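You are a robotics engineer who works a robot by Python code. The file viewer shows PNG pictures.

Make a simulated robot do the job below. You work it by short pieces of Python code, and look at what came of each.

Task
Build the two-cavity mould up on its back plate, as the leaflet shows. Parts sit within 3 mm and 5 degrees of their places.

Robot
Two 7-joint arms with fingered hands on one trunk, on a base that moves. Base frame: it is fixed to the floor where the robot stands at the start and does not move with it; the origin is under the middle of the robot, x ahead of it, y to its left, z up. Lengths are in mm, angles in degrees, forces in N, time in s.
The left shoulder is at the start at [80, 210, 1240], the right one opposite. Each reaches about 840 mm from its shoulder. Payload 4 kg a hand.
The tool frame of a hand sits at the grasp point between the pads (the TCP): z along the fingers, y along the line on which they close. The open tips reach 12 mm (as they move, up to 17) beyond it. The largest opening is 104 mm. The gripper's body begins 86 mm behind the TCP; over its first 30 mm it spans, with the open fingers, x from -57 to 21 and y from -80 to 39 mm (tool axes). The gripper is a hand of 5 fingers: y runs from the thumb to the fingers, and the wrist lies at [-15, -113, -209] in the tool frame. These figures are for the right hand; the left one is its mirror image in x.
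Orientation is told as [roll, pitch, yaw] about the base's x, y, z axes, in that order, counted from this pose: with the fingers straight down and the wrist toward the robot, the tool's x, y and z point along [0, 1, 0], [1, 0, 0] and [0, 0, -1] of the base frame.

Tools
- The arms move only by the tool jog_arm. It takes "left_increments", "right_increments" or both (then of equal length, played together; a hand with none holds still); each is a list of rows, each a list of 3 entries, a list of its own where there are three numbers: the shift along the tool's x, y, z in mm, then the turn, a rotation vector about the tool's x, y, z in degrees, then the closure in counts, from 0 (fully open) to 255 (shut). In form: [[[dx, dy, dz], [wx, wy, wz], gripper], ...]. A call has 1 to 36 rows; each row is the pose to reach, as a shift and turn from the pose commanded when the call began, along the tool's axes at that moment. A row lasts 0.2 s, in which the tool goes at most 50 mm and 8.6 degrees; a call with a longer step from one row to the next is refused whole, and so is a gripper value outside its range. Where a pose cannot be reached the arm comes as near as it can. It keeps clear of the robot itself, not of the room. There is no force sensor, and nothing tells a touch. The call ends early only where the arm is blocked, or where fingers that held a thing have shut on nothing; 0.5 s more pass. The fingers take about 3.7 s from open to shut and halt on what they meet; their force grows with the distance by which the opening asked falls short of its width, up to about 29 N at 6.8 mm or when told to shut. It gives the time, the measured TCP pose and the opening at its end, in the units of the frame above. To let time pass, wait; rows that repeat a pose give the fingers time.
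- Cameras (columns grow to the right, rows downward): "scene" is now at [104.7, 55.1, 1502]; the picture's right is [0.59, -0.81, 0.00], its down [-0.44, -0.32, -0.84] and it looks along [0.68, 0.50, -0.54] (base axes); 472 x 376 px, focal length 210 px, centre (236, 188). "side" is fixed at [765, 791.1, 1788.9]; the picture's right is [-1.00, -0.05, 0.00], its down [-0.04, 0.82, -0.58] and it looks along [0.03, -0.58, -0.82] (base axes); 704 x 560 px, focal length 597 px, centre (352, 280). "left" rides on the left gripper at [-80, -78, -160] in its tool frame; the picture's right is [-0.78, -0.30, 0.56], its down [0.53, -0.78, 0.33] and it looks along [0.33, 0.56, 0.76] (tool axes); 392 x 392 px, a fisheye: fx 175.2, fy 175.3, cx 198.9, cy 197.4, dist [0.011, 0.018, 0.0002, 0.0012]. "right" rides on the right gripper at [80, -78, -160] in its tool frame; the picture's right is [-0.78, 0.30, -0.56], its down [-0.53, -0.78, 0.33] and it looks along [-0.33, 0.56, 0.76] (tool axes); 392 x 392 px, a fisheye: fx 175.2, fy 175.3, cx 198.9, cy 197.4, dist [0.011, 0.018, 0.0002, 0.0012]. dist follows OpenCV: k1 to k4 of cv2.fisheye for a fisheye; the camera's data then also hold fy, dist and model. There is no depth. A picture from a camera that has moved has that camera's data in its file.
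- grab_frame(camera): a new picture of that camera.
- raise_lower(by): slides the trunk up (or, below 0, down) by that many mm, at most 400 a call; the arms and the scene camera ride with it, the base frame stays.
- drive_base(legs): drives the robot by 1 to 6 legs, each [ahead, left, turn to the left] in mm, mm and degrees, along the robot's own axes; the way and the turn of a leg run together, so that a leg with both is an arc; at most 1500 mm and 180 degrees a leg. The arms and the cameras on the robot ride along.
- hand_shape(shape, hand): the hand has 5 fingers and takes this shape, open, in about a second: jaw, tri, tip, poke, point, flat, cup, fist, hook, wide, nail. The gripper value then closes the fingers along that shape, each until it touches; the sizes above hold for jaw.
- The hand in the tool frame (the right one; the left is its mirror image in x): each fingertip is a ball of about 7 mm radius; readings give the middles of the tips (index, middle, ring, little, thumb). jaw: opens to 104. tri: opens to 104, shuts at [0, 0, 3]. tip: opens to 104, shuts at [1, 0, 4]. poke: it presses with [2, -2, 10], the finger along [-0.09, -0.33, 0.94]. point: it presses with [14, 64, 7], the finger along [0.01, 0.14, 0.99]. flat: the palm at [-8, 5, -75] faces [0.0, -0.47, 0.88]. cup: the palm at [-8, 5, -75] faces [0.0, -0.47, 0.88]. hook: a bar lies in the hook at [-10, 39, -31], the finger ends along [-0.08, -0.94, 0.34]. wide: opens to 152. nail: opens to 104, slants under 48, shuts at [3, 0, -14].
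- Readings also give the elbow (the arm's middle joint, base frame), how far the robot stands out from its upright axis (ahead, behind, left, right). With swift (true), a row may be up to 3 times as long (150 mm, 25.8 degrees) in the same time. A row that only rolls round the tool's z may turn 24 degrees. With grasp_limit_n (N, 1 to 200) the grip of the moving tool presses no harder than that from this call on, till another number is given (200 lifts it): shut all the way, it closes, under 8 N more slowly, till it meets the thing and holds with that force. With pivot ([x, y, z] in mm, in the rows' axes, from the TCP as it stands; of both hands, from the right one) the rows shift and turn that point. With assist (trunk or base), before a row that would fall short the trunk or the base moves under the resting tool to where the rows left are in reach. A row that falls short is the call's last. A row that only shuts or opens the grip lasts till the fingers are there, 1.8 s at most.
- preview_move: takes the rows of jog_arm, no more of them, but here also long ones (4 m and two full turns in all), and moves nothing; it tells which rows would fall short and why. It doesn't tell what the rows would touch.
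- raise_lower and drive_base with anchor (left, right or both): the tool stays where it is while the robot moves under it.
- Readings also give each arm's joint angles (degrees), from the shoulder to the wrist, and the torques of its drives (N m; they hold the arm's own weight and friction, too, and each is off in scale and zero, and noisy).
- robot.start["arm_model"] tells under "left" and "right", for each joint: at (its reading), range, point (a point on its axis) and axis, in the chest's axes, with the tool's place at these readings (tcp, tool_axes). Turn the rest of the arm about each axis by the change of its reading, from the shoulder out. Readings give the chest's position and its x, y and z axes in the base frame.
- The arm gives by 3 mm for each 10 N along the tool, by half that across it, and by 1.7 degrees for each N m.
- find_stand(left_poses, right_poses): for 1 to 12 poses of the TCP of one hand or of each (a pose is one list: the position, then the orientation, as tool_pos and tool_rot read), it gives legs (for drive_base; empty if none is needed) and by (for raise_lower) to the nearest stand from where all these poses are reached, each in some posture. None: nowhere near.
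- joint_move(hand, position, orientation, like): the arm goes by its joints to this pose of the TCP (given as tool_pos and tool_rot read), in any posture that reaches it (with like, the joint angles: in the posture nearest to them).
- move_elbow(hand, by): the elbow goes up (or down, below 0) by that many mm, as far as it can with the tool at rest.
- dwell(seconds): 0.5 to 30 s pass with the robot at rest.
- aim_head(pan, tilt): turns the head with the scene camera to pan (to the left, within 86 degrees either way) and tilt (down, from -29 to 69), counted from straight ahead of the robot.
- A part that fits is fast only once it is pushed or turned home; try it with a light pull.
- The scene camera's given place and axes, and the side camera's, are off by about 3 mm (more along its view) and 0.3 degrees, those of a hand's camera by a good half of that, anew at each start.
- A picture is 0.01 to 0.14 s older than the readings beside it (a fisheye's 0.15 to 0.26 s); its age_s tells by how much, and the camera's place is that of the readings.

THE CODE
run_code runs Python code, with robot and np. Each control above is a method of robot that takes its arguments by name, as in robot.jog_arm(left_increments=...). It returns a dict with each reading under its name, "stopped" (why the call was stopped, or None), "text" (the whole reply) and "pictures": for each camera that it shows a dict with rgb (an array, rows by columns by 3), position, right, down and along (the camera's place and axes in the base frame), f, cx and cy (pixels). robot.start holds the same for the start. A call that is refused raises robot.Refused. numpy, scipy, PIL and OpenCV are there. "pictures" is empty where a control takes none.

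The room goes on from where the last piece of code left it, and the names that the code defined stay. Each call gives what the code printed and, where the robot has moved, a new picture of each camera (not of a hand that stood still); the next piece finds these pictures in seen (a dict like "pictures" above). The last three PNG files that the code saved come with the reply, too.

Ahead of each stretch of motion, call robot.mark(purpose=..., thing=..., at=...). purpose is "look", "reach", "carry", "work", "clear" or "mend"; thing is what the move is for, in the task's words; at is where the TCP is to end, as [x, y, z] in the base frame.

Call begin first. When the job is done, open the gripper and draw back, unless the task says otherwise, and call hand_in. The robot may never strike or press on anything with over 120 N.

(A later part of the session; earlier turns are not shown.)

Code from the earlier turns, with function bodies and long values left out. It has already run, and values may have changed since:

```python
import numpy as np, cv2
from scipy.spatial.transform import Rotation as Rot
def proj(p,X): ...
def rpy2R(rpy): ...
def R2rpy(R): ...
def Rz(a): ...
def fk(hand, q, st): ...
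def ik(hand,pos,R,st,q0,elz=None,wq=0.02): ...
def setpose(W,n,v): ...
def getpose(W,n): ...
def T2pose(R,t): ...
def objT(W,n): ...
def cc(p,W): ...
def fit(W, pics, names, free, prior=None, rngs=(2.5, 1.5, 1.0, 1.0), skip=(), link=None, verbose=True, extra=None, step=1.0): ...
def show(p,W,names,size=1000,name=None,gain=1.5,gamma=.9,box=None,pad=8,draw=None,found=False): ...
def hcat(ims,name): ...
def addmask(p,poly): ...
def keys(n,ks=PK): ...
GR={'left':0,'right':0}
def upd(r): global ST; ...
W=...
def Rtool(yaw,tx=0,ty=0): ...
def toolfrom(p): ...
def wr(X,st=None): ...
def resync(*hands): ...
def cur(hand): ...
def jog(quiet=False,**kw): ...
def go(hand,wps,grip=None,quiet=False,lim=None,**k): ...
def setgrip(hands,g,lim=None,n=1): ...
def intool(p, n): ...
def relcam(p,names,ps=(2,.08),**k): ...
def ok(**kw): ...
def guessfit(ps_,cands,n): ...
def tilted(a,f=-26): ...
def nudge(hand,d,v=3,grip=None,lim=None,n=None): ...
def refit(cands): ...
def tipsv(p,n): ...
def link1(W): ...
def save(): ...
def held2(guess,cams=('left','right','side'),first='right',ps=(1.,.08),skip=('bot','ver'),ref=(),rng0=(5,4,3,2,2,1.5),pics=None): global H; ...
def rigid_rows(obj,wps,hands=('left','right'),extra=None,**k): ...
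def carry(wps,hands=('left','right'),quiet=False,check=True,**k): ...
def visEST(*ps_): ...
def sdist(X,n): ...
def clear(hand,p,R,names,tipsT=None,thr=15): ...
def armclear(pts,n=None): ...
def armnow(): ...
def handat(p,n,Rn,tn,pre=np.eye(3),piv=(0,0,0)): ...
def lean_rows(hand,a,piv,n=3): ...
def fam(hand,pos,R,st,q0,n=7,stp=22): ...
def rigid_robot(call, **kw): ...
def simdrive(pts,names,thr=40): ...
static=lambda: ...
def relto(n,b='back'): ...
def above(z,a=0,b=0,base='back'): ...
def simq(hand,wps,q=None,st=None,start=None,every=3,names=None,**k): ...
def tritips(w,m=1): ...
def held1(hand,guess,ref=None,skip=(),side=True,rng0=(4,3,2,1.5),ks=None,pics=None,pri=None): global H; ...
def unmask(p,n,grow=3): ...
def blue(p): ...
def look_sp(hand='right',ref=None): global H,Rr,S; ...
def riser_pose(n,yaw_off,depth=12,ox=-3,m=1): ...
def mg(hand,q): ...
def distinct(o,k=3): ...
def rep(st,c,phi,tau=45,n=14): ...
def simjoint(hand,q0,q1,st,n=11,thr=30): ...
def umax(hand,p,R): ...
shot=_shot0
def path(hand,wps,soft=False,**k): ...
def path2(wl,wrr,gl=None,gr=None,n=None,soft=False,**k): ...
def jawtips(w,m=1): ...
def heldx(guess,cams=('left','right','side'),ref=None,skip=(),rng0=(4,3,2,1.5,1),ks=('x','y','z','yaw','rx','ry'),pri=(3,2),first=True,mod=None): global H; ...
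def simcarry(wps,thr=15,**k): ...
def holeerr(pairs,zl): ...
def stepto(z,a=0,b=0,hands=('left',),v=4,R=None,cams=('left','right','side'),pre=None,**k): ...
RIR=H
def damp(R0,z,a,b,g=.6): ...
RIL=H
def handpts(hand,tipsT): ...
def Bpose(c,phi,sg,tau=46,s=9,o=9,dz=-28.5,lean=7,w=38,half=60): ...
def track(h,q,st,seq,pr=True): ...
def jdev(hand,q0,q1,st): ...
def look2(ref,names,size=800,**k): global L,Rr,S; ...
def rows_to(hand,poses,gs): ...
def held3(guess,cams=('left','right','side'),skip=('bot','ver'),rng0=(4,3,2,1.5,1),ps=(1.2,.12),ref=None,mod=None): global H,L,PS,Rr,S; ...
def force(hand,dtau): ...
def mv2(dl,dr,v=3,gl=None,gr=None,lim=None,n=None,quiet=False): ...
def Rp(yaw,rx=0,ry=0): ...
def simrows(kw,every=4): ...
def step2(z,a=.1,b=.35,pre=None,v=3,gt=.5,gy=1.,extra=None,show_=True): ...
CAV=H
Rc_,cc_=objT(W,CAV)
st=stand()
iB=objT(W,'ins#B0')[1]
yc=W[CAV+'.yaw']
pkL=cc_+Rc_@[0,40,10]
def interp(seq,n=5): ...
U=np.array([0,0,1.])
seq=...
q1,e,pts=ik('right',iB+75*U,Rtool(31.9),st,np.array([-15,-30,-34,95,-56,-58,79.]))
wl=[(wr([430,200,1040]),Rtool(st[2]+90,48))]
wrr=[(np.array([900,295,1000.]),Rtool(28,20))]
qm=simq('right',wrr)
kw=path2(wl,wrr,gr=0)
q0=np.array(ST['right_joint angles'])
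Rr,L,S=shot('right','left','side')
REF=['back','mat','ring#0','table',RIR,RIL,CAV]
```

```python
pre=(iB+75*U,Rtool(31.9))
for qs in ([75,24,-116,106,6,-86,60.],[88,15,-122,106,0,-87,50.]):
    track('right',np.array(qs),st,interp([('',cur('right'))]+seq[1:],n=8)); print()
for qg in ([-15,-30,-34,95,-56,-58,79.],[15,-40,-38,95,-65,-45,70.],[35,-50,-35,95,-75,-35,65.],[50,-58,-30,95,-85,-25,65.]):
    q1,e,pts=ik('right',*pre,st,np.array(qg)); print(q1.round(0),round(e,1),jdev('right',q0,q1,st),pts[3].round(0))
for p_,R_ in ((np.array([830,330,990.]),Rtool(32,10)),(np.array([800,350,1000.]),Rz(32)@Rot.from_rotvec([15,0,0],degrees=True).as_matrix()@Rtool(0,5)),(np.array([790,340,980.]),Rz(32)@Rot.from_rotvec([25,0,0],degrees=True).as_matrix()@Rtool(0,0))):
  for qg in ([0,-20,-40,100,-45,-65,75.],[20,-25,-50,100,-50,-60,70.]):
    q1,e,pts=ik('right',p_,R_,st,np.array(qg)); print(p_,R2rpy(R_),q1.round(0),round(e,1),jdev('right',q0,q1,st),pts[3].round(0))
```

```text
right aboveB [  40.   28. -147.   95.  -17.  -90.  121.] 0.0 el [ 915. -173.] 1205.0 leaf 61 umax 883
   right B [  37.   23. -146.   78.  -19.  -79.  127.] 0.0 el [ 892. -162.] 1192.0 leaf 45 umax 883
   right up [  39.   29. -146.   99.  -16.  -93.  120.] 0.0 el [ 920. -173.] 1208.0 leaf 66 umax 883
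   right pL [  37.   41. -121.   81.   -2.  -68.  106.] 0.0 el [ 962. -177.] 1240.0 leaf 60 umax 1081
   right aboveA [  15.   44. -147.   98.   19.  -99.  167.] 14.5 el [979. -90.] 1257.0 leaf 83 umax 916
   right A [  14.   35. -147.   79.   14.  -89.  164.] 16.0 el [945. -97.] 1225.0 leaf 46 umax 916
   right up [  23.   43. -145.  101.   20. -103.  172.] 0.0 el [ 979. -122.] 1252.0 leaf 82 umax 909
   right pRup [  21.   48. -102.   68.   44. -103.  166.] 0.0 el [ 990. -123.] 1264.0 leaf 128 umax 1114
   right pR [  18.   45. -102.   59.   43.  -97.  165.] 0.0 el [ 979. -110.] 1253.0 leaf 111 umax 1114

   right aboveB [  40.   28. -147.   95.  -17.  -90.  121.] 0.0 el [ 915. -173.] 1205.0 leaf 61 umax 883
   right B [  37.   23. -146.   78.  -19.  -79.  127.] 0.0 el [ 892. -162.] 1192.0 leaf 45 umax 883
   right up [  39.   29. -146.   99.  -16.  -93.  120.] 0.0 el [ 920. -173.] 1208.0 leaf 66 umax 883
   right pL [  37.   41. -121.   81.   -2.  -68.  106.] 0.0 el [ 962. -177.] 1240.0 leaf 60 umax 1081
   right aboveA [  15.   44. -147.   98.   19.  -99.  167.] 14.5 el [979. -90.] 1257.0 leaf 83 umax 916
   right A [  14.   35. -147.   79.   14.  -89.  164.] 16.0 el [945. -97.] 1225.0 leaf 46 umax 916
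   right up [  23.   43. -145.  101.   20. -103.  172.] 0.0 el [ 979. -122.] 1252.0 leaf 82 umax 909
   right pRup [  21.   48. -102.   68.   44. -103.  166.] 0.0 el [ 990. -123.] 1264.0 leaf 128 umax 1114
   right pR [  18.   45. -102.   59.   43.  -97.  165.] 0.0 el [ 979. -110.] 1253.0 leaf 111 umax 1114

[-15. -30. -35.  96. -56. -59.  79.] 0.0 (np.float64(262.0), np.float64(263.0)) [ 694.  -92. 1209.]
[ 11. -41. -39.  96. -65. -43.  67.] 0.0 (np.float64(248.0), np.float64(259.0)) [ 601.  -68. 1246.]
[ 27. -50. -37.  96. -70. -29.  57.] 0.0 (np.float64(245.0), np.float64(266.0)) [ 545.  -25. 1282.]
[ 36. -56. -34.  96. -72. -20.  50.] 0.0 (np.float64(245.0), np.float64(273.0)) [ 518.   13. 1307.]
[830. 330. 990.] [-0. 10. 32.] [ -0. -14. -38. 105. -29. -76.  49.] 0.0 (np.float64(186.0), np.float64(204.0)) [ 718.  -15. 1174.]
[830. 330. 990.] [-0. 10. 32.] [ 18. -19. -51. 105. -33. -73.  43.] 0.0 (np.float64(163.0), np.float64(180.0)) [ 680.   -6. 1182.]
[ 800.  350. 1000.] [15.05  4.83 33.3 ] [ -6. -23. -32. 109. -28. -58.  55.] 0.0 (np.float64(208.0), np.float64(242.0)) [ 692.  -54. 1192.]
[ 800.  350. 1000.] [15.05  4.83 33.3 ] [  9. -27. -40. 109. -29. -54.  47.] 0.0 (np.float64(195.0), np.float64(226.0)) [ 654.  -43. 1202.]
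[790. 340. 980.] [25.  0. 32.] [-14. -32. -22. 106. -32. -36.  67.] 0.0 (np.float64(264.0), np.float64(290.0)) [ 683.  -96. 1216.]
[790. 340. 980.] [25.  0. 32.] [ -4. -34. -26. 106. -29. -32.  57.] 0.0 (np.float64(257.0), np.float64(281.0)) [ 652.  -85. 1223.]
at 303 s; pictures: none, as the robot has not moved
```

```python
p_,R_=np.array([830,320,985.]),Rtool(32,10)
q1,e,pts=ik('right',p_,R_,st,np.array([20,-21,-52,105,-35,-70,43.])); print(jdev('right',q0,q1,st)); simjoint('right',q0,q1,st,n=9)
assert jdev('right',q0,q1,st)[0]<185 and min(armclear(fk('right',q0+(q1-q0)*s,st)[2]) for s in np.linspace(0,1,21))>40
r=upd(robot.joint_move(hand='right',position=p_.tolist(),orientation=R2rpy(R_).tolist(),like=q1.tolist())); print(r['stopped']); resync('right'); print(ST['right_joint angles'])
RB=Rtool(W['ins#B0.yaw']-90); wps=[(iB+[12,8,75],RB),(iB+32*U,RB)]
simq('right',wps); assert ok(right_increments=path('right',wps+[(iB-5*U,RB)]))
go('right',wps,grip=88,v=28,soft=True); armnow()
Rr,S=shot('right','side'); relcam(Rr,REF+['ins#A0','ins#B0']); visEST(Rr); print(intool(Rr,'ins#B0')[1],tipsv(Rr,'ins#B0'))
show(Rr,W,['ins#B0','peg#A','peg#B'],size=800,gain=1.4,name='a.png',pad=25)
```

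```text
(np.float64(179.0), np.float64(191.0))
0.0 [ 895.  294. 1000.] [ 0. 20. 28.] el [1031.   19. 1310.] leaf 135 umax 1017 []
0.1 [ 856.  364. 1025.] [10. 15. 37.] el [1000.   33. 1265.] leaf 128 umax 997 []
0.2 [ 830.  417. 1054.] [18. 10. 41.] el [ 961.   43. 1227.] leaf 91 umax 984 []
0.4 [ 818.  450. 1078.] [22.  6. 42.] el [ 915.   48. 1197.] leaf 55 umax 979 []
0.5 [ 818.  465. 1089.] [24.  3. 41.] el [ 864.   48. 1175.] leaf 48 umax 979 []
0.6 [ 825.  460. 1084.] [22.  2. 38.] el [ 811.   41. 1164.] leaf 76 umax 984 []
0.8 [ 833.  435. 1060.] [18.  3. 35.] el [ 758.   29. 1162.] leaf 122 umax 985 []
0.9 [ 836.  389. 1025.] [10.  5. 33.] el [ 708.   11. 1171.] leaf 150 umax 977 []
1.0 [830. 320. 985.] [-0. 10. 32.] el [ 661.  -11. 1189.] leaf 162 umax 956 []
None
[17.6, -23.0, -47.3, 106.0, -34.1, -68.7, 41.3]
0 [ 16. -26. -45. 104. -38. -64.  44.] 0.0 el [ 651.  -25. 1199.] wr [ 758.  256. 1196.] leaf 165 []
3 [  8. -36. -38.  90. -65. -43.  73.] 0.0 el [ 624.  -66. 1229.] wr [ 685.  202. 1107.] leaf 170 []
4 [  8. -35. -38.  86. -67. -42.  77.] 0.0 el [ 627.  -64. 1227.] wr [ 680.  199. 1092.] leaf 166 []
right t 309.2 at [769.61 273.29 884.59] [-0.22 -0.01 32.05] off [0.85 1.3  2.22] [-0.19 -0.13  0.18] w 66.6
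   q [9.5, -36.8, -38.3, 86.9, -68.5, -40.6, 75.8] tau [-0.33, -3.99, -1.43, 4.16, -0.52, 0.04, -0.02] el [622.6, -62.3, 1231.4] 
   tips [[8.3, 41.6, 3.9], [-9.4, 41.3, 4.1], [-25.2, -6.9, -55.5], [-35.4, -9.4, -62.4], [0.5, -42.4, 3.3]]
left arm-leaflet 536; right arm-leaflet 169; 
n 1304 med|r| 0.14 [('p_right273', 1304, 0.14)]
p_right273.tx=-0.22(0.18)  p_right273.ty=2.45(0.21)  p_right273.tz=1.41(0.10)  p_right273.wx=-0.07(0.04)  p_right273.wy=-0.03(0.04)  p_right273.wz=0.03(0.02)
[ 0.93 -0.77 31.69] [[  7.62 -42.37  27.73]
 [-10.09 -42.13  27.6 ]
 [-25.8    5.97  87.3 ]
 [-35.98   8.43  94.24]
 [ -0.45  41.6   28.43]]
at 309 s; pictures: scene, right, side, a.png
```

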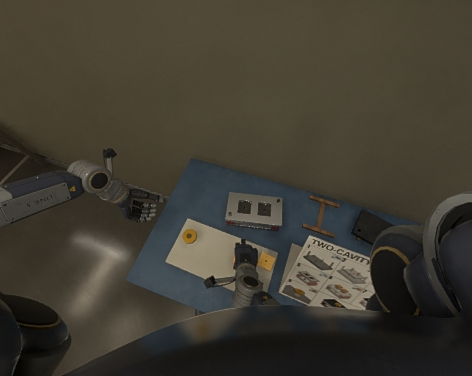

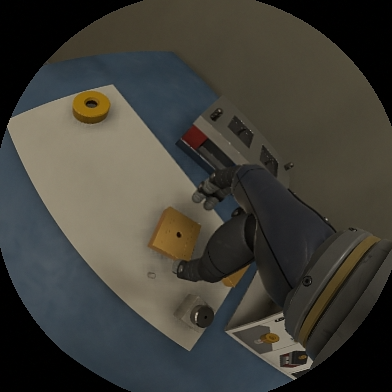

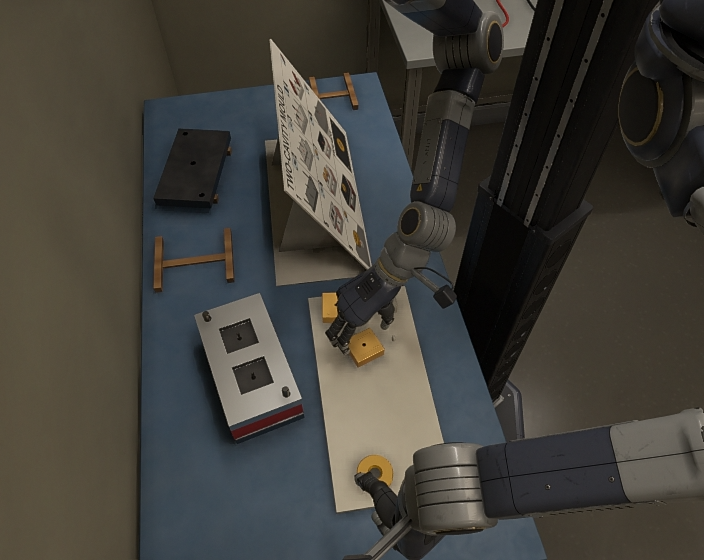

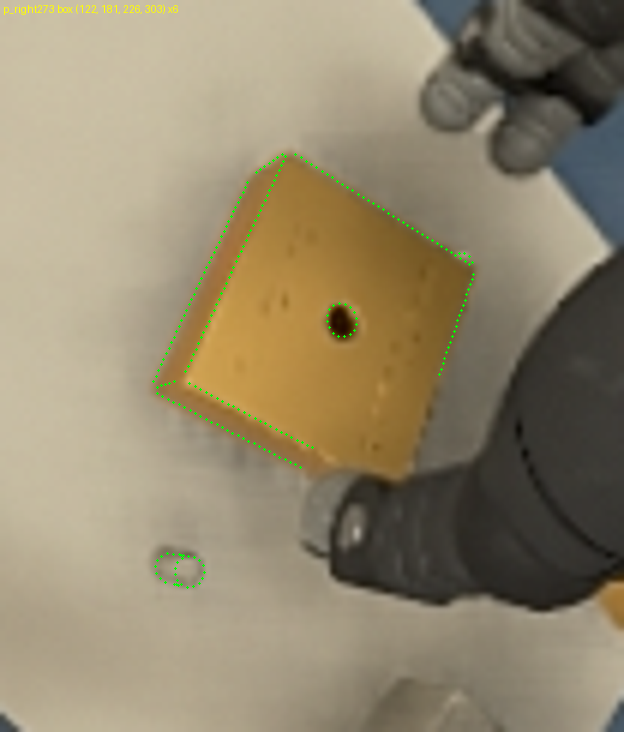

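```python
pg=iB-5.2*U-RB@[-.3,1.2,0]
go('right',[(pg+20*U,RB),(pg,RB)],v=12,blend=8,soft=True,quiet=True)
Rr,=shot('right'); relcam(Rr,REF+['ins#A0','ins#B0']); visEST(Rr); print(intool(Rr,'ins#B0')[1])
setgrip('right',255,lim=11,n=1)
H='ins#B0'; Rr,L,S=heldx(getpose(W,H),cams=('right','left','side')); print(tipsv(Rr,H))
hcat([show(p,W,[H,'peg#A'],size=600,gain=1.5,pad=14) for p in (Rr,L,S)],'a.png')
```

```text
right t 310.6 at [768.75 271.05 846.12] [-0.33  0.11 31.99] off [ 1.17 -0.57  0.96] [-0.34 -0.08  0.13] w 66.6
n 1441 med|r| 0.14 [('p_right275', 1441, 0.14)]
p_right275.tx=-0.38(0.16)  p_right275.ty=1.84(0.18)  p_right275.tz=-1.22(0.08)  p_right275.wx=0.12(0.04)  p_right275.wy=-0.10(0.03)  p_right275.wz=0.02(0.02)
[ 0.65  1.4  -4.22]
right t 312.9 at [766.42 270.88 846.27] [-0.28  0.01 32.04] off [-1.49  0.19  0.13] [-0.11 -0.11  0.12] w 49.2
   q [10.2, -32.9, -39.1, 77.5, -73.3, -38.5, 84.7] tau [-0.9, -4.54, -1.42, 3.31, -0.46, 0.05, 0.07] el [633.6, -50.2, 1218.7] 
   tips [[9.3, 33.2, 4.1], [-7.9, 32.7, 3.0], [-24.3, -6.2, -64.3], [-35.4, -7.3, -70.3], [-0.1, -31.8, 2.3]]
n 232 med|r| 0.13 [('p_right276', 111, 0.14), ('p_left277', 48, 0.14), ('p_side278', 73, 0.13)]
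ins#169.x=766.85(0.23)  ins#169.y=271.25(0.14)  ins#169.z=850.14(0.39)  ins#169.yaw=122.86(0.35)  ins#169.rx=-1.77(0.73)  ins#169.ry=0.15(0.62)
ins#169 [766.85 271.25 850.14 122.86  -1.77   0.15] in tool [ 0.43 -0.99 -4.8 ] rel [-204.54   35.05   11.85   97.25   -1.77    0.15]
[[  8.4  -34.01  -9.98]
 [ -8.79 -33.31  -8.84]
 [-24.57   3.67  59.68]
 [-35.65   4.73  65.73]
 [ -0.12  31.02  -6.13]]
at 313 s; pictures: scene, right, side, a.png
```

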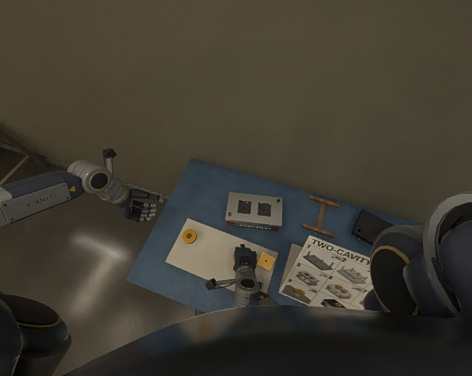

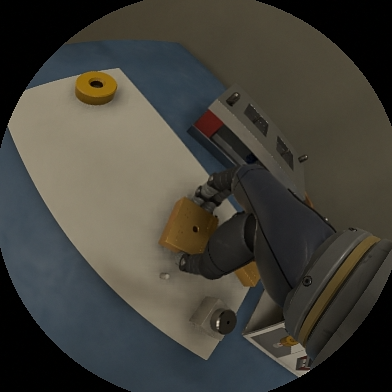

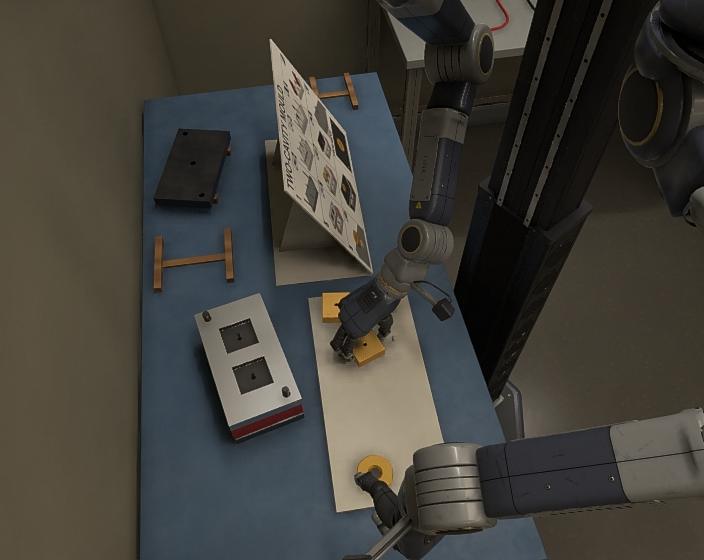

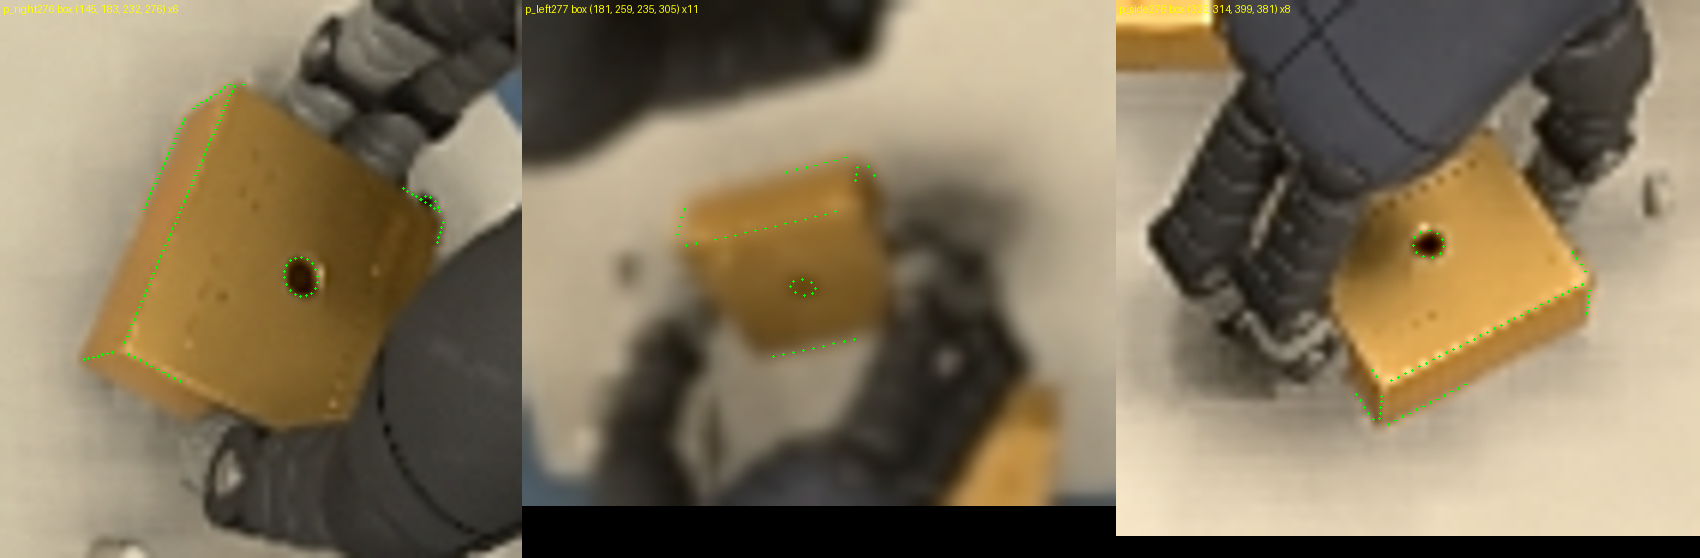

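```python
def tight(p,hand='right'):
    # inside the held part's outline, mask only where the fingers are
    old=p['mask'].copy(); unmask(p,H,grow=4); q=cc(p,W); st=p['st']; m=np.zeros(old.shape,np.uint8)
    hp=handpts(hand,st[hand+'_fingertips']); t,R=(toolfrom(p) if p['cam']==hand else (np.array(st[hand+'_tool_pos']),rpy2R(st[hand+'_tool_rot'])))
    if p['cam']==hand: hp=hp[hp[:,4]<5]
    an=np.linspace(0,6.28,14)[:,None]
    for c,r in zip(hp[:,:3]@R.T+t,hp[:,3]):
        d=c-q['position']; n=np.linalg.norm(d); d/=n; a=np.cross(d,[.3,.5,.8]);a/=np.linalg.norm(a);b=np.cross(d,a)
        cv2.fillConvexPoly(m,cv2.convexHull(np.round(proj(q,c+(r+1.2*n/p['f'])*(np.cos(an)*a+np.sin(an)*b))-.5).astype(np.int32)),1)
    p['mask']=p['mask']|(old&(m>0))
    if p['cam']==hand:
        poly=[(230,178),(238,162),(268,164),(340,224),(392,230),(392,392),(300,392),(280,310),(252,275),(246,215),(230,200)]; th=[(250,208),(232,213),(217,224),(208,238),(204,252),(210,270),(230,280),(255,275)]
        for pl in (poly,th): addmask(p,pl if hand=='right' else [(394-x,y) for x,y in pl])
robot.mark(purpose='carry',thing='insert',at=pkL.round(1).tolist())
W[H+'.rx']=0; W[H+'.ry']=0; Ro,to=objT(W,H); t1=to+[0,0,20]-RB@[-1,3,0]
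carry([(t1,Ro)],hands=('right',),v=8,soft=True,check=False)
Rr,L,S=heldx(T2pose(Ro,t1),cams=('right','left','side'),mod=tight); print(tipsv(Rr,H))
hcat([show(p,W,[H,'peg#A'],size=600,gain=1.5,pad=14) for p in (Rr,L,S)],'a.png')
```

```text
right t 314.1 at [763.24 269.98 867.48] [-0.3   0.1  32.04] off [-1.61 -0.68  2.15] [-0.13  0.01  0.07] w 48.4
   q [9.5, -35.5, -38.8, 82.6, -71.4, -39.9, 80.7] tau [-0.47, -3.33, -1.97, 5.21, -0.87, 0.19, 0.05] el [623.3, -58.5, 1229.0] 
   tips [[7.9, 32.4, 3.8], [-7.9, 32.5, 4.6], [-24.4, -5.5, -65.2], [-36.5, -5.8, -70.4], [0.1, -33.2, 2.7]]
n 320 med|r| 0.10 [('p_right279', 160, 0.09), ('p_left280', 60, 0.14), ('p_side281', 100, 0.13)]
ins#170.x=762.33(0.18)  ins#170.y=269.51(0.12)  ins#170.z=869.23(0.31)  ins#170.yaw=122.40(0.30)  ins#170.rx=-1.10(0.53)  ins#170.ry=-0.12(0.49)
ins#170 [762.33 269.51 869.23 122.4   -1.1   -0.12] in tool [ 0.67 -1.64 -4.71] rel [-209.37   35.44   30.94   96.79   -1.1    -0.12]
[[  6.97 -33.89  -9.29]
 [ -8.83 -33.88  -9.99]
 [-24.69   2.69  60.71]
 [-36.76   2.95  65.99]
 [ -0.43  31.71  -6.72]]
at 314 s; pictures: scene, right, side, a.png
```

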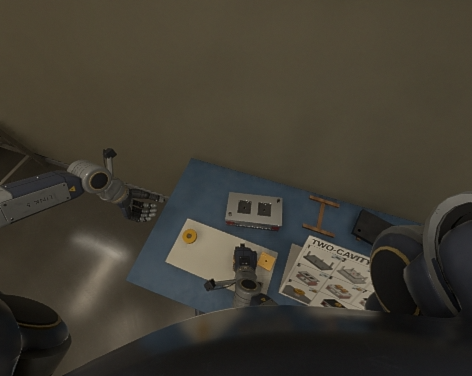

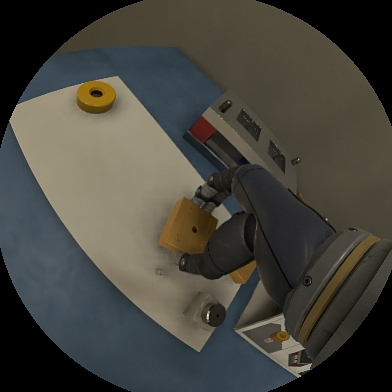

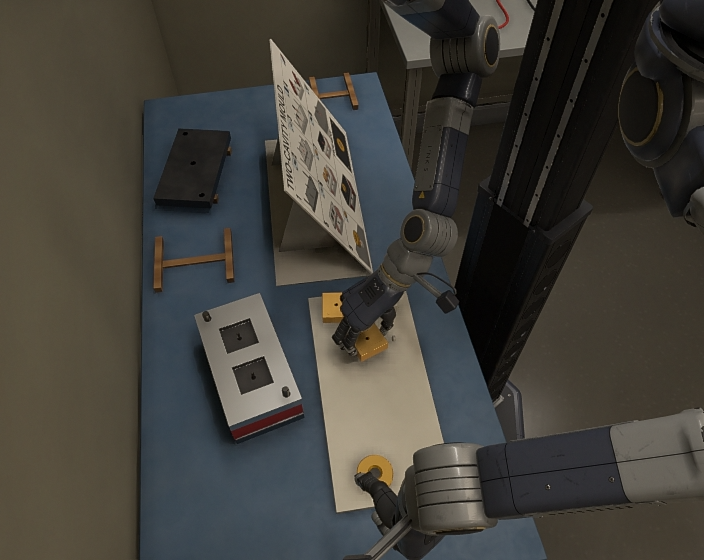

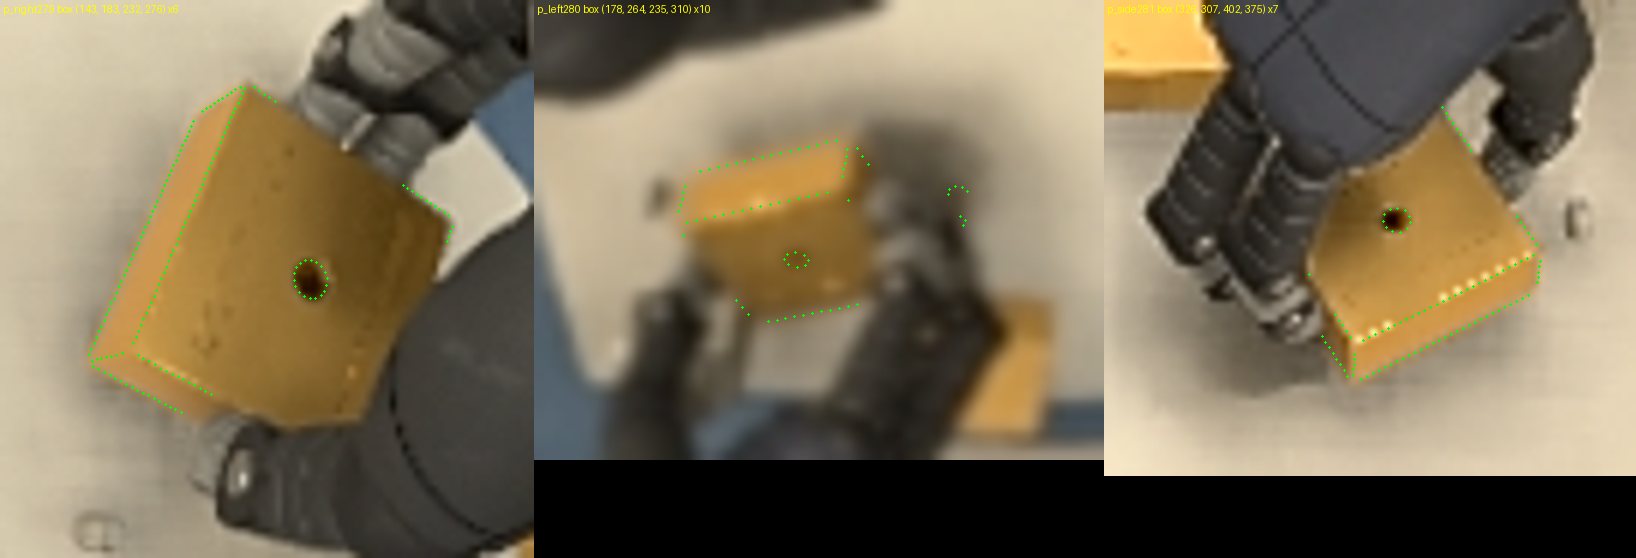

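```python
def onc(z,a=0,b=0): return cc_+Rc_@[a,b,z]
W[H+'.rx']*=.4; Ro,to=objT(W,H); RI=Rp(yc+90)
wps=[(to+[0,0,45],Ro),(to*.6+onc(50,0,40)*.4+[0,0,46],RI),(onc(47,-12,40),RI),(onc(31.5,0,40.1),RI)]
simcarry(wps,v=28); carry(wps,hands=('right',),v=28,soft=True); armnow()
Rr,L,S=heldx(T2pose(RI,wps[-1][0]),cams=('right','left','side'),mod=tight); print(relto(H,CAV),tipsv(Rr,H))
def v3(names=None,gain=1.6,pad=14,size=620): hcat([show(p,W,names or [H],size=size,gain=gain,pad=pad,draw=(names or [H])+[CAV]) for p in (Rr,L,S)],'a.png')
v3()
```

```text
0 [762. 270. 882.] umax 838 []
1 [765. 271. 908.] umax 841 []
2 [783. 280. 923.] umax 860 []
3 [804. 291. 933.] umax 883 []
4 [826. 302. 942.] umax 906 []
5 [849. 313. 947.] umax 930 []
6 [872. 325. 948.] umax 956 []
7 [895. 337. 947.] umax 981 []
8 [918. 349. 947.] umax 1006 []
9 [940. 360. 941.] umax 1030 [('ej', 12.5)]
10 [949. 364. 932.] umax 1040 [('cav#168', 11.1), ('ej', 3.6)]
right t 316.8 at [951.17 364.7  928.25] [-0.31  0.61 25.01] off [0.82 0.3  1.15] [-0.01  0.13 -0.06] w 48.3
   q [23.4, -5.6, -48.5, 85.0, -33.5, -56.6, 54.0] tau [-0.42, 3.05, -0.33, 6.86, -1.02, 0.95, 0.08] el [738.4, 24.2, 1168.6] 
   tips [[7.9, 32.4, 3.8], [-7.9, 32.5, 4.6], [-24.4, -5.5, -65.2], [-36.5, -5.8, -70.4], [0.1, -33.2, 2.7]]
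left arm-leaflet 536; right arm-leaflet 85; 
n 398 med|r| 0.14 [('p_right282', 175, 0.12), ('p_left283', 84, 0.12), ('p_side284', 139, 0.21)]
ins#171.x=950.49(0.21)  ins#171.y=364.76(0.14)  ins#171.z=932.16(0.35)  ins#171.yaw=115.79(0.33)  ins#171.rx=-0.69(0.55)  ins#171.ry=-1.24(0.44)
ins#171 [950.49 364.76 932.16 115.79  -0.69  -1.24] in tool [ 0.69 -2.02 -5.23] rel [ 1.47 40.02 93.88 90.18 -0.69 -1.24]
[ 1.87 39.66 31.84 90.31 -0.78 -1.25] [[  6.48 -34.28 -10.03]
 [ -9.33 -34.16 -10.39]
 [-23.37   2.39  60.71]
 [-35.32   2.72  66.25]
 [ -0.39  31.37  -7.19]]
at 317 s; pictures: scene, right, side, a.png
```

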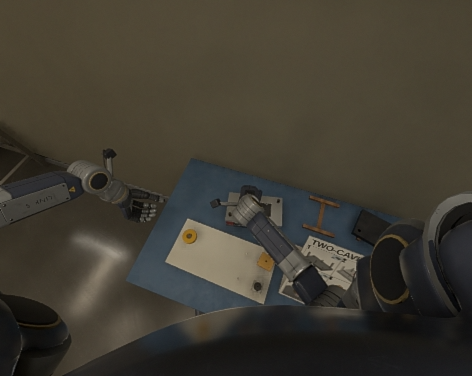

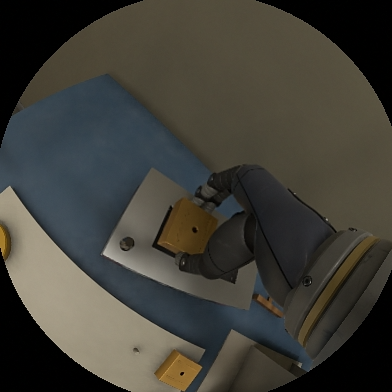

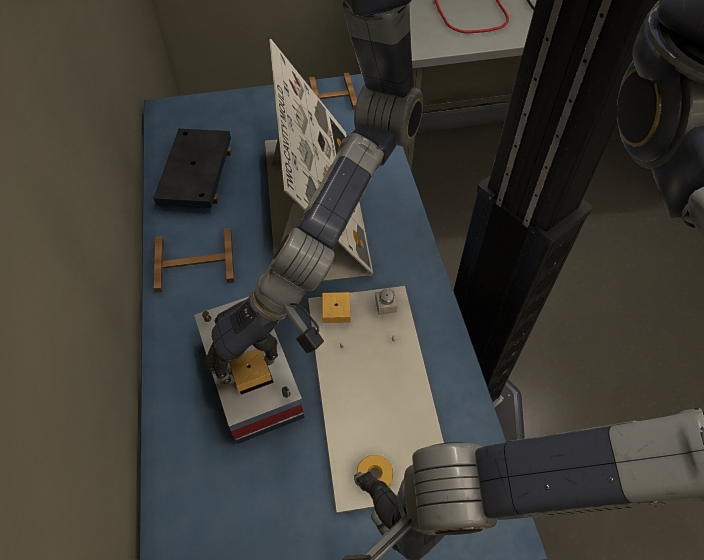

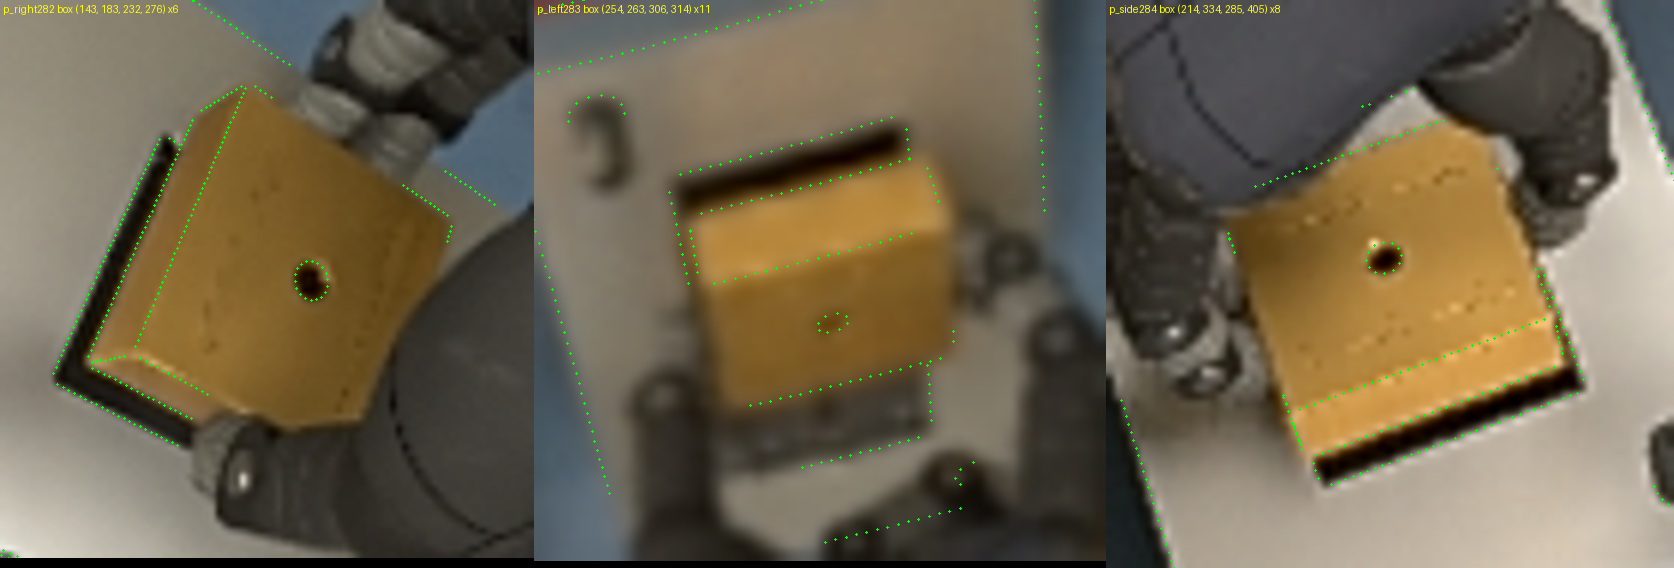

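```python
def step1(z,a,b,R,pre=None,v=3,gt=.5,gy=.8,base=None,hand='right',ks=('x','y','z','yaw','rx','ry'),skip=(),zl=-20):
    global Rr,L,S
    Rq,tq=objT(W,base or CAV); y0=T2pose(R,tq)[3]; d=(W[H+'.yaw']-y0+180)%360-180
    W[H+'.rx']*=gt; W[H+'.ry']*=gt; W[H+'.yaw']=y0+d*gy; t=tq+Rq@[a,b,z]
    carry(([(tq+Rq@[a,b,pre],R)] if pre else [])+[(t,R)],hands=(hand,),v=v,w=2,soft=True,check=False,quiet=True,blend=0)
    cams=('right','left','side') if hand=='right' else ('left','right','side')
    P=heldx(T2pose(R,t),cams=cams,mod=lambda p:tight(p,hand),ks=ks,skip=skip,pri=(2,1.5),rng0=(3,2,1.5,1)); Rr,L,S=P if hand=='right' else (P[1],P[0],P[2])
    Ro,to=objT(W,H); e=Rq.T@(to+Ro@[0,0,zl]-tq); print('rel base',relto(H,base or CAV),'bottom',e,ST[hand+'_joint torques']); return e
e=step1(29,0,40,RI)
if np.hypot(e[0],e[1]-40)<1.0: e=step1(22.5,0,40,RI,pre=28.3,v=2.5)
v3()
```

```text
right t 317.9 at [949.01 363.86 925.52] [-0.79  1.12 24.78] off [-1.71 -0.5   1.45] [ 0.06  0.29 -0.01] w 48.3
n 397 med|r| 0.12 [('p_right285', 171, 0.09), ('p_left286', 84, 0.1), ('p_side287', 142, 0.2)]
ins#172.x=947.72(0.19)  ins#172.y=364.38(0.14)  ins#172.z=929.25(0.34)  ins#172.yaw=115.44(0.32)  ins#172.rx=-0.41(0.52)  ins#172.ry=-0.53(0.44)
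ins#172 [947.72 364.38 929.25 115.44  -0.41  -0.53] in tool [ 0.67 -1.94 -5.06] rel [-1.19 40.87 90.97 89.83 -0.41 -0.53]
rel base [-0.79 40.5  28.93 89.96 -0.5  -0.54] bottom [-0.61 40.69  8.93] [-0.08, 3.03, -0.18, 6.68, -0.92, 0.85, 0.02]
right t 318.9 at [949.19 365.11 919.37] [-1.22  1.12 24.65] off [-1.42  0.78  1.63] [-0.04 -0.08 -0.15] w 49.1
n 388 med|r| 0.26 [('p_right288', 169, 0.22), ('p_left289', 81, 0.29), ('p_side290', 138, 0.34)]
ins#173.x=947.78(0.21)  ins#173.y=365.48(0.15)  ins#173.z=924.42(0.40)  ins#173.yaw=115.67(0.34)  ins#173.rx=-0.94(0.55)  ins#173.ry=-2.42(0.49)
ins#173 [947.78 365.48 924.42 115.67  -0.94  -2.42] in tool [ 2.07 -2.01 -5.41] rel [-0.66 41.83 86.14 90.06 -0.94 -2.42]
rel base [-0.26 41.47 24.1  90.19 -1.03 -2.44] bottom [ 0.1  42.32  4.12] [-0.42, 4.14, -0.43, 6.19, -1.08, 0.73, 0.07]
at 319 s; pictures: scene, right, side, a.png
```

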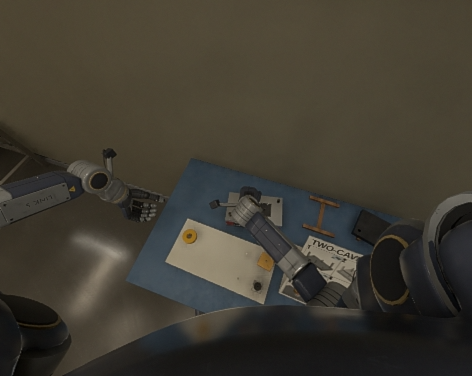

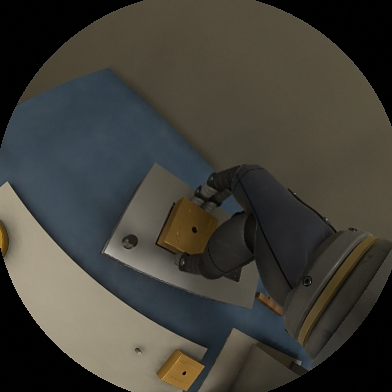

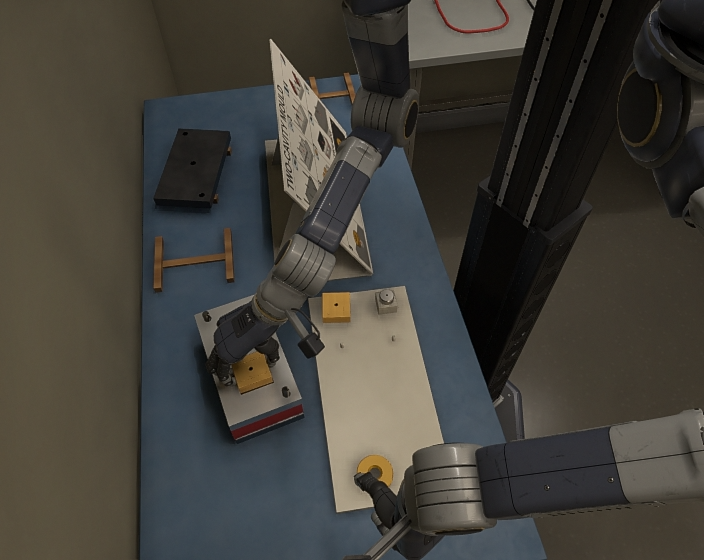

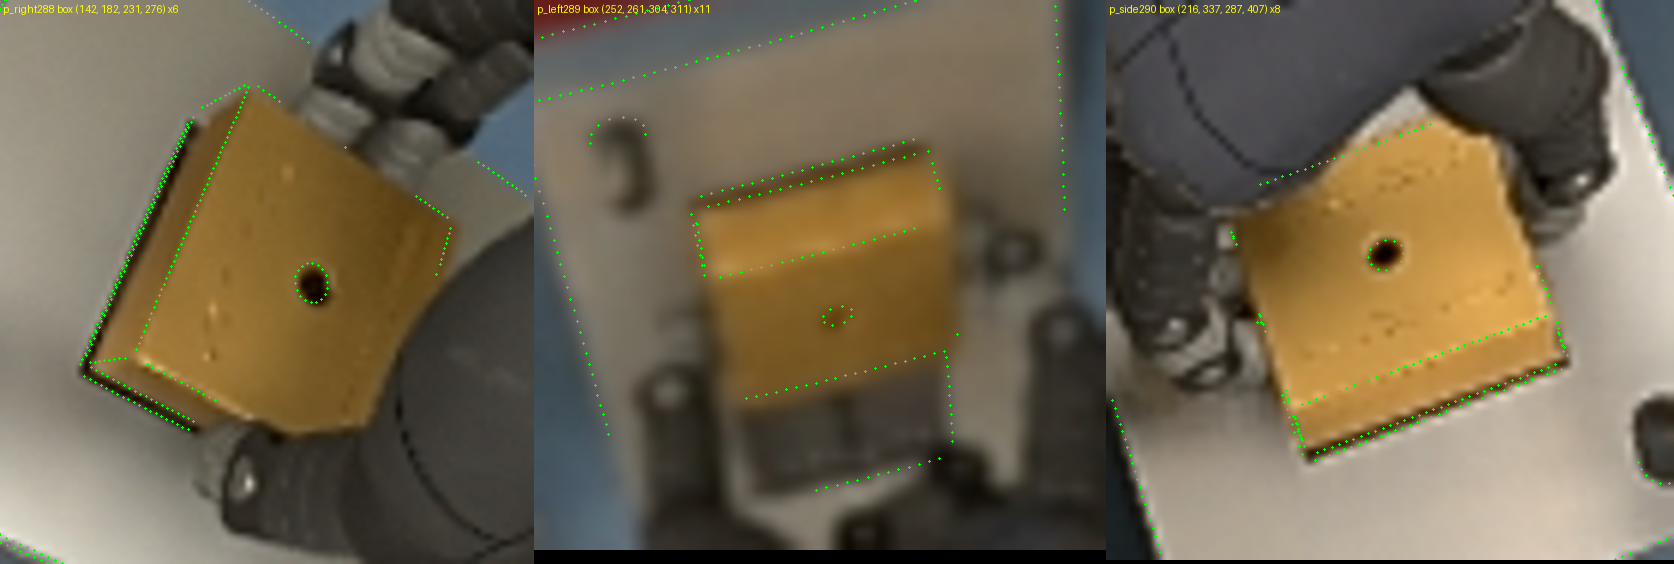

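```python
def yellow(p):
    f=p['rgbf'].astype(float); y=np.clip((f[...,0]-f[...,2])*2.2,0,255); p['rgbf0']=p['rgbf']; p['rgbf']=np.dstack([y]*3); p.pop('_F',None)
def unyellow(p):
    if 'rgbf0' in p: p['rgbf']=p.pop('rgbf0'); p.pop('_F',None)
def refit_y(P,guess,skip=(),pri=(2,1.5),ks=('x','y','z','yaw','rx','ry'),zl=-20,base=None,f=yellow):
    setpose(W,H,guess); pr={H+'.'+k:(W[H+'.'+k],pri[k in('yaw','rx','ry')]) for k in ks}
    if f: [f(p) for p in P]
    fit(W,P,[H],keys(H,list(ks)),pr,rngs=(2,1.5,1,1),skip=skip); [unyellow(p) for p in P]
    Rq,tq=objT(W,base or CAV); Ro,to=objT(W,H); e=Rq.T@(to+Ro@[0,0,zl]-tq); print('in tool',intool(P[0],H)[1],'rel',relto(H,base or CAV),'bottom',e); return e
g=T2pose(RI,onc(22.5,0,40))
refit_y([Rr,L,S],g,skip=('bot',),f=None); e=refit_y([Rr,L,S],g); v3()
```

```text
n 250 med|r| 0.14 [('p_right288', 111, 0.1), ('p_left289', 56, 0.23), ('p_side290', 83, 0.18)]
ins#173.x=948.45(0.23)  ins#173.y=364.60(0.16)  ins#173.z=923.64(0.42)  ins#173.yaw=115.16(0.33)  ins#173.rx=-0.22(0.64)  ins#173.ry=1.87(0.60)
in tool [ 1.01 -1.74 -4.61] rel [-0.03 40.38 23.32 89.68 -0.31  1.86] bottom [ 0.08 39.73  3.33]
n 252 med|r| 0.18 [('p_right288', 130, 0.15), ('p_left289', 39, 0.15), ('p_side290', 83, 0.22)]
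ins#173.x=948.95(0.25)  ins#173.y=364.34(0.16)  ins#173.z=921.81(0.43)  ins#173.yaw=114.90(0.31)  ins#173.rx=-0.24(0.53)  ins#173.ry=1.44(0.57)
in tool [ 0.61 -1.36 -2.78] rel [ 0.32 39.94 21.49 89.43 -0.33  1.43] bottom [ 0.42 39.44  1.5 ]
at 319 s; pictures: a.png
```

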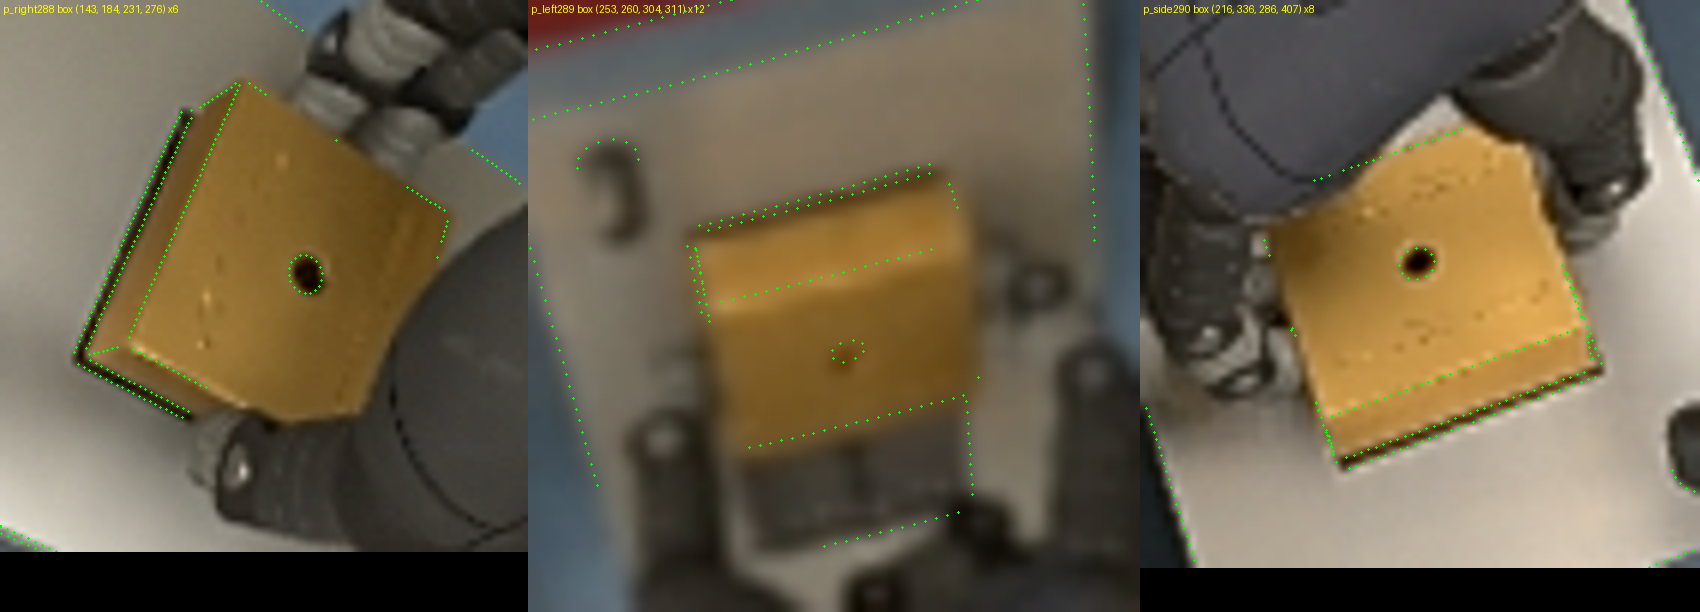

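```python
refit_y([Rr,L,S],g,skip=('bot',),f=None)
e=step1(16.3,0,40.1,RI,pre=22,v=2.5,gt=.4,gy=.6,skip=('bot',)); print(tipsv(Rr,H)); v3()
```

```text
n 250 med|r| 0.14 [('p_right288', 111, 0.1), ('p_left289', 56, 0.23), ('p_side290', 83, 0.18)]
ins#173.x=948.45(0.23)  ins#173.y=364.60(0.16)  ins#173.z=923.64(0.42)  ins#173.yaw=115.16(0.33)  ins#173.rx=-0.22(0.64)  ins#173.ry=1.87(0.60)
in tool [ 1.01 -1.74 -4.61] rel [-0.03 40.38 23.32 89.68 -0.31  1.86] bottom [ 0.08 39.73  3.33]
right t 320.0 at [948.92 364.76 913.07] [-0.43  1.16 24.84] off [-1.6   0.67  1.09] [ 0.04 -0.08 -0.12] w 49.4
n 235 med|r| 0.19 [('p_right291', 108, 0.1), ('p_left292', 35, 0.27), ('p_side293', 92, 0.34)]
ins#174.x=948.37(0.24)  ins#174.y=365.16(0.14)  ins#174.z=916.61(0.47)  ins#174.yaw=115.69(0.32)  ins#174.rx=-1.20(0.70)  ins#174.ry=2.22(0.63)
ins#174 [948.37 365.16 916.61 115.69  -1.2    2.22] in tool [ 1.42 -1.5  -3.31] rel [-0.26 41.3  78.32 90.08 -1.2   2.22]
rel base [ 0.16 40.93 16.29 90.21 -1.29  2.21] bottom [ 0.61 40.16 -3.69] [0.19, 3.23, 0.33, 5.24, -1.14, 0.09, 0.0]
[[  7.5  -33.62  -9.61]
 [-10.45 -33.25  -8.24]
 [-27.64   1.75  61.21]
 [-40.41   1.69  66.52]
 [ -0.04  31.41  -4.29]]
at 320 s; pictures: scene, right, side, a.png
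```

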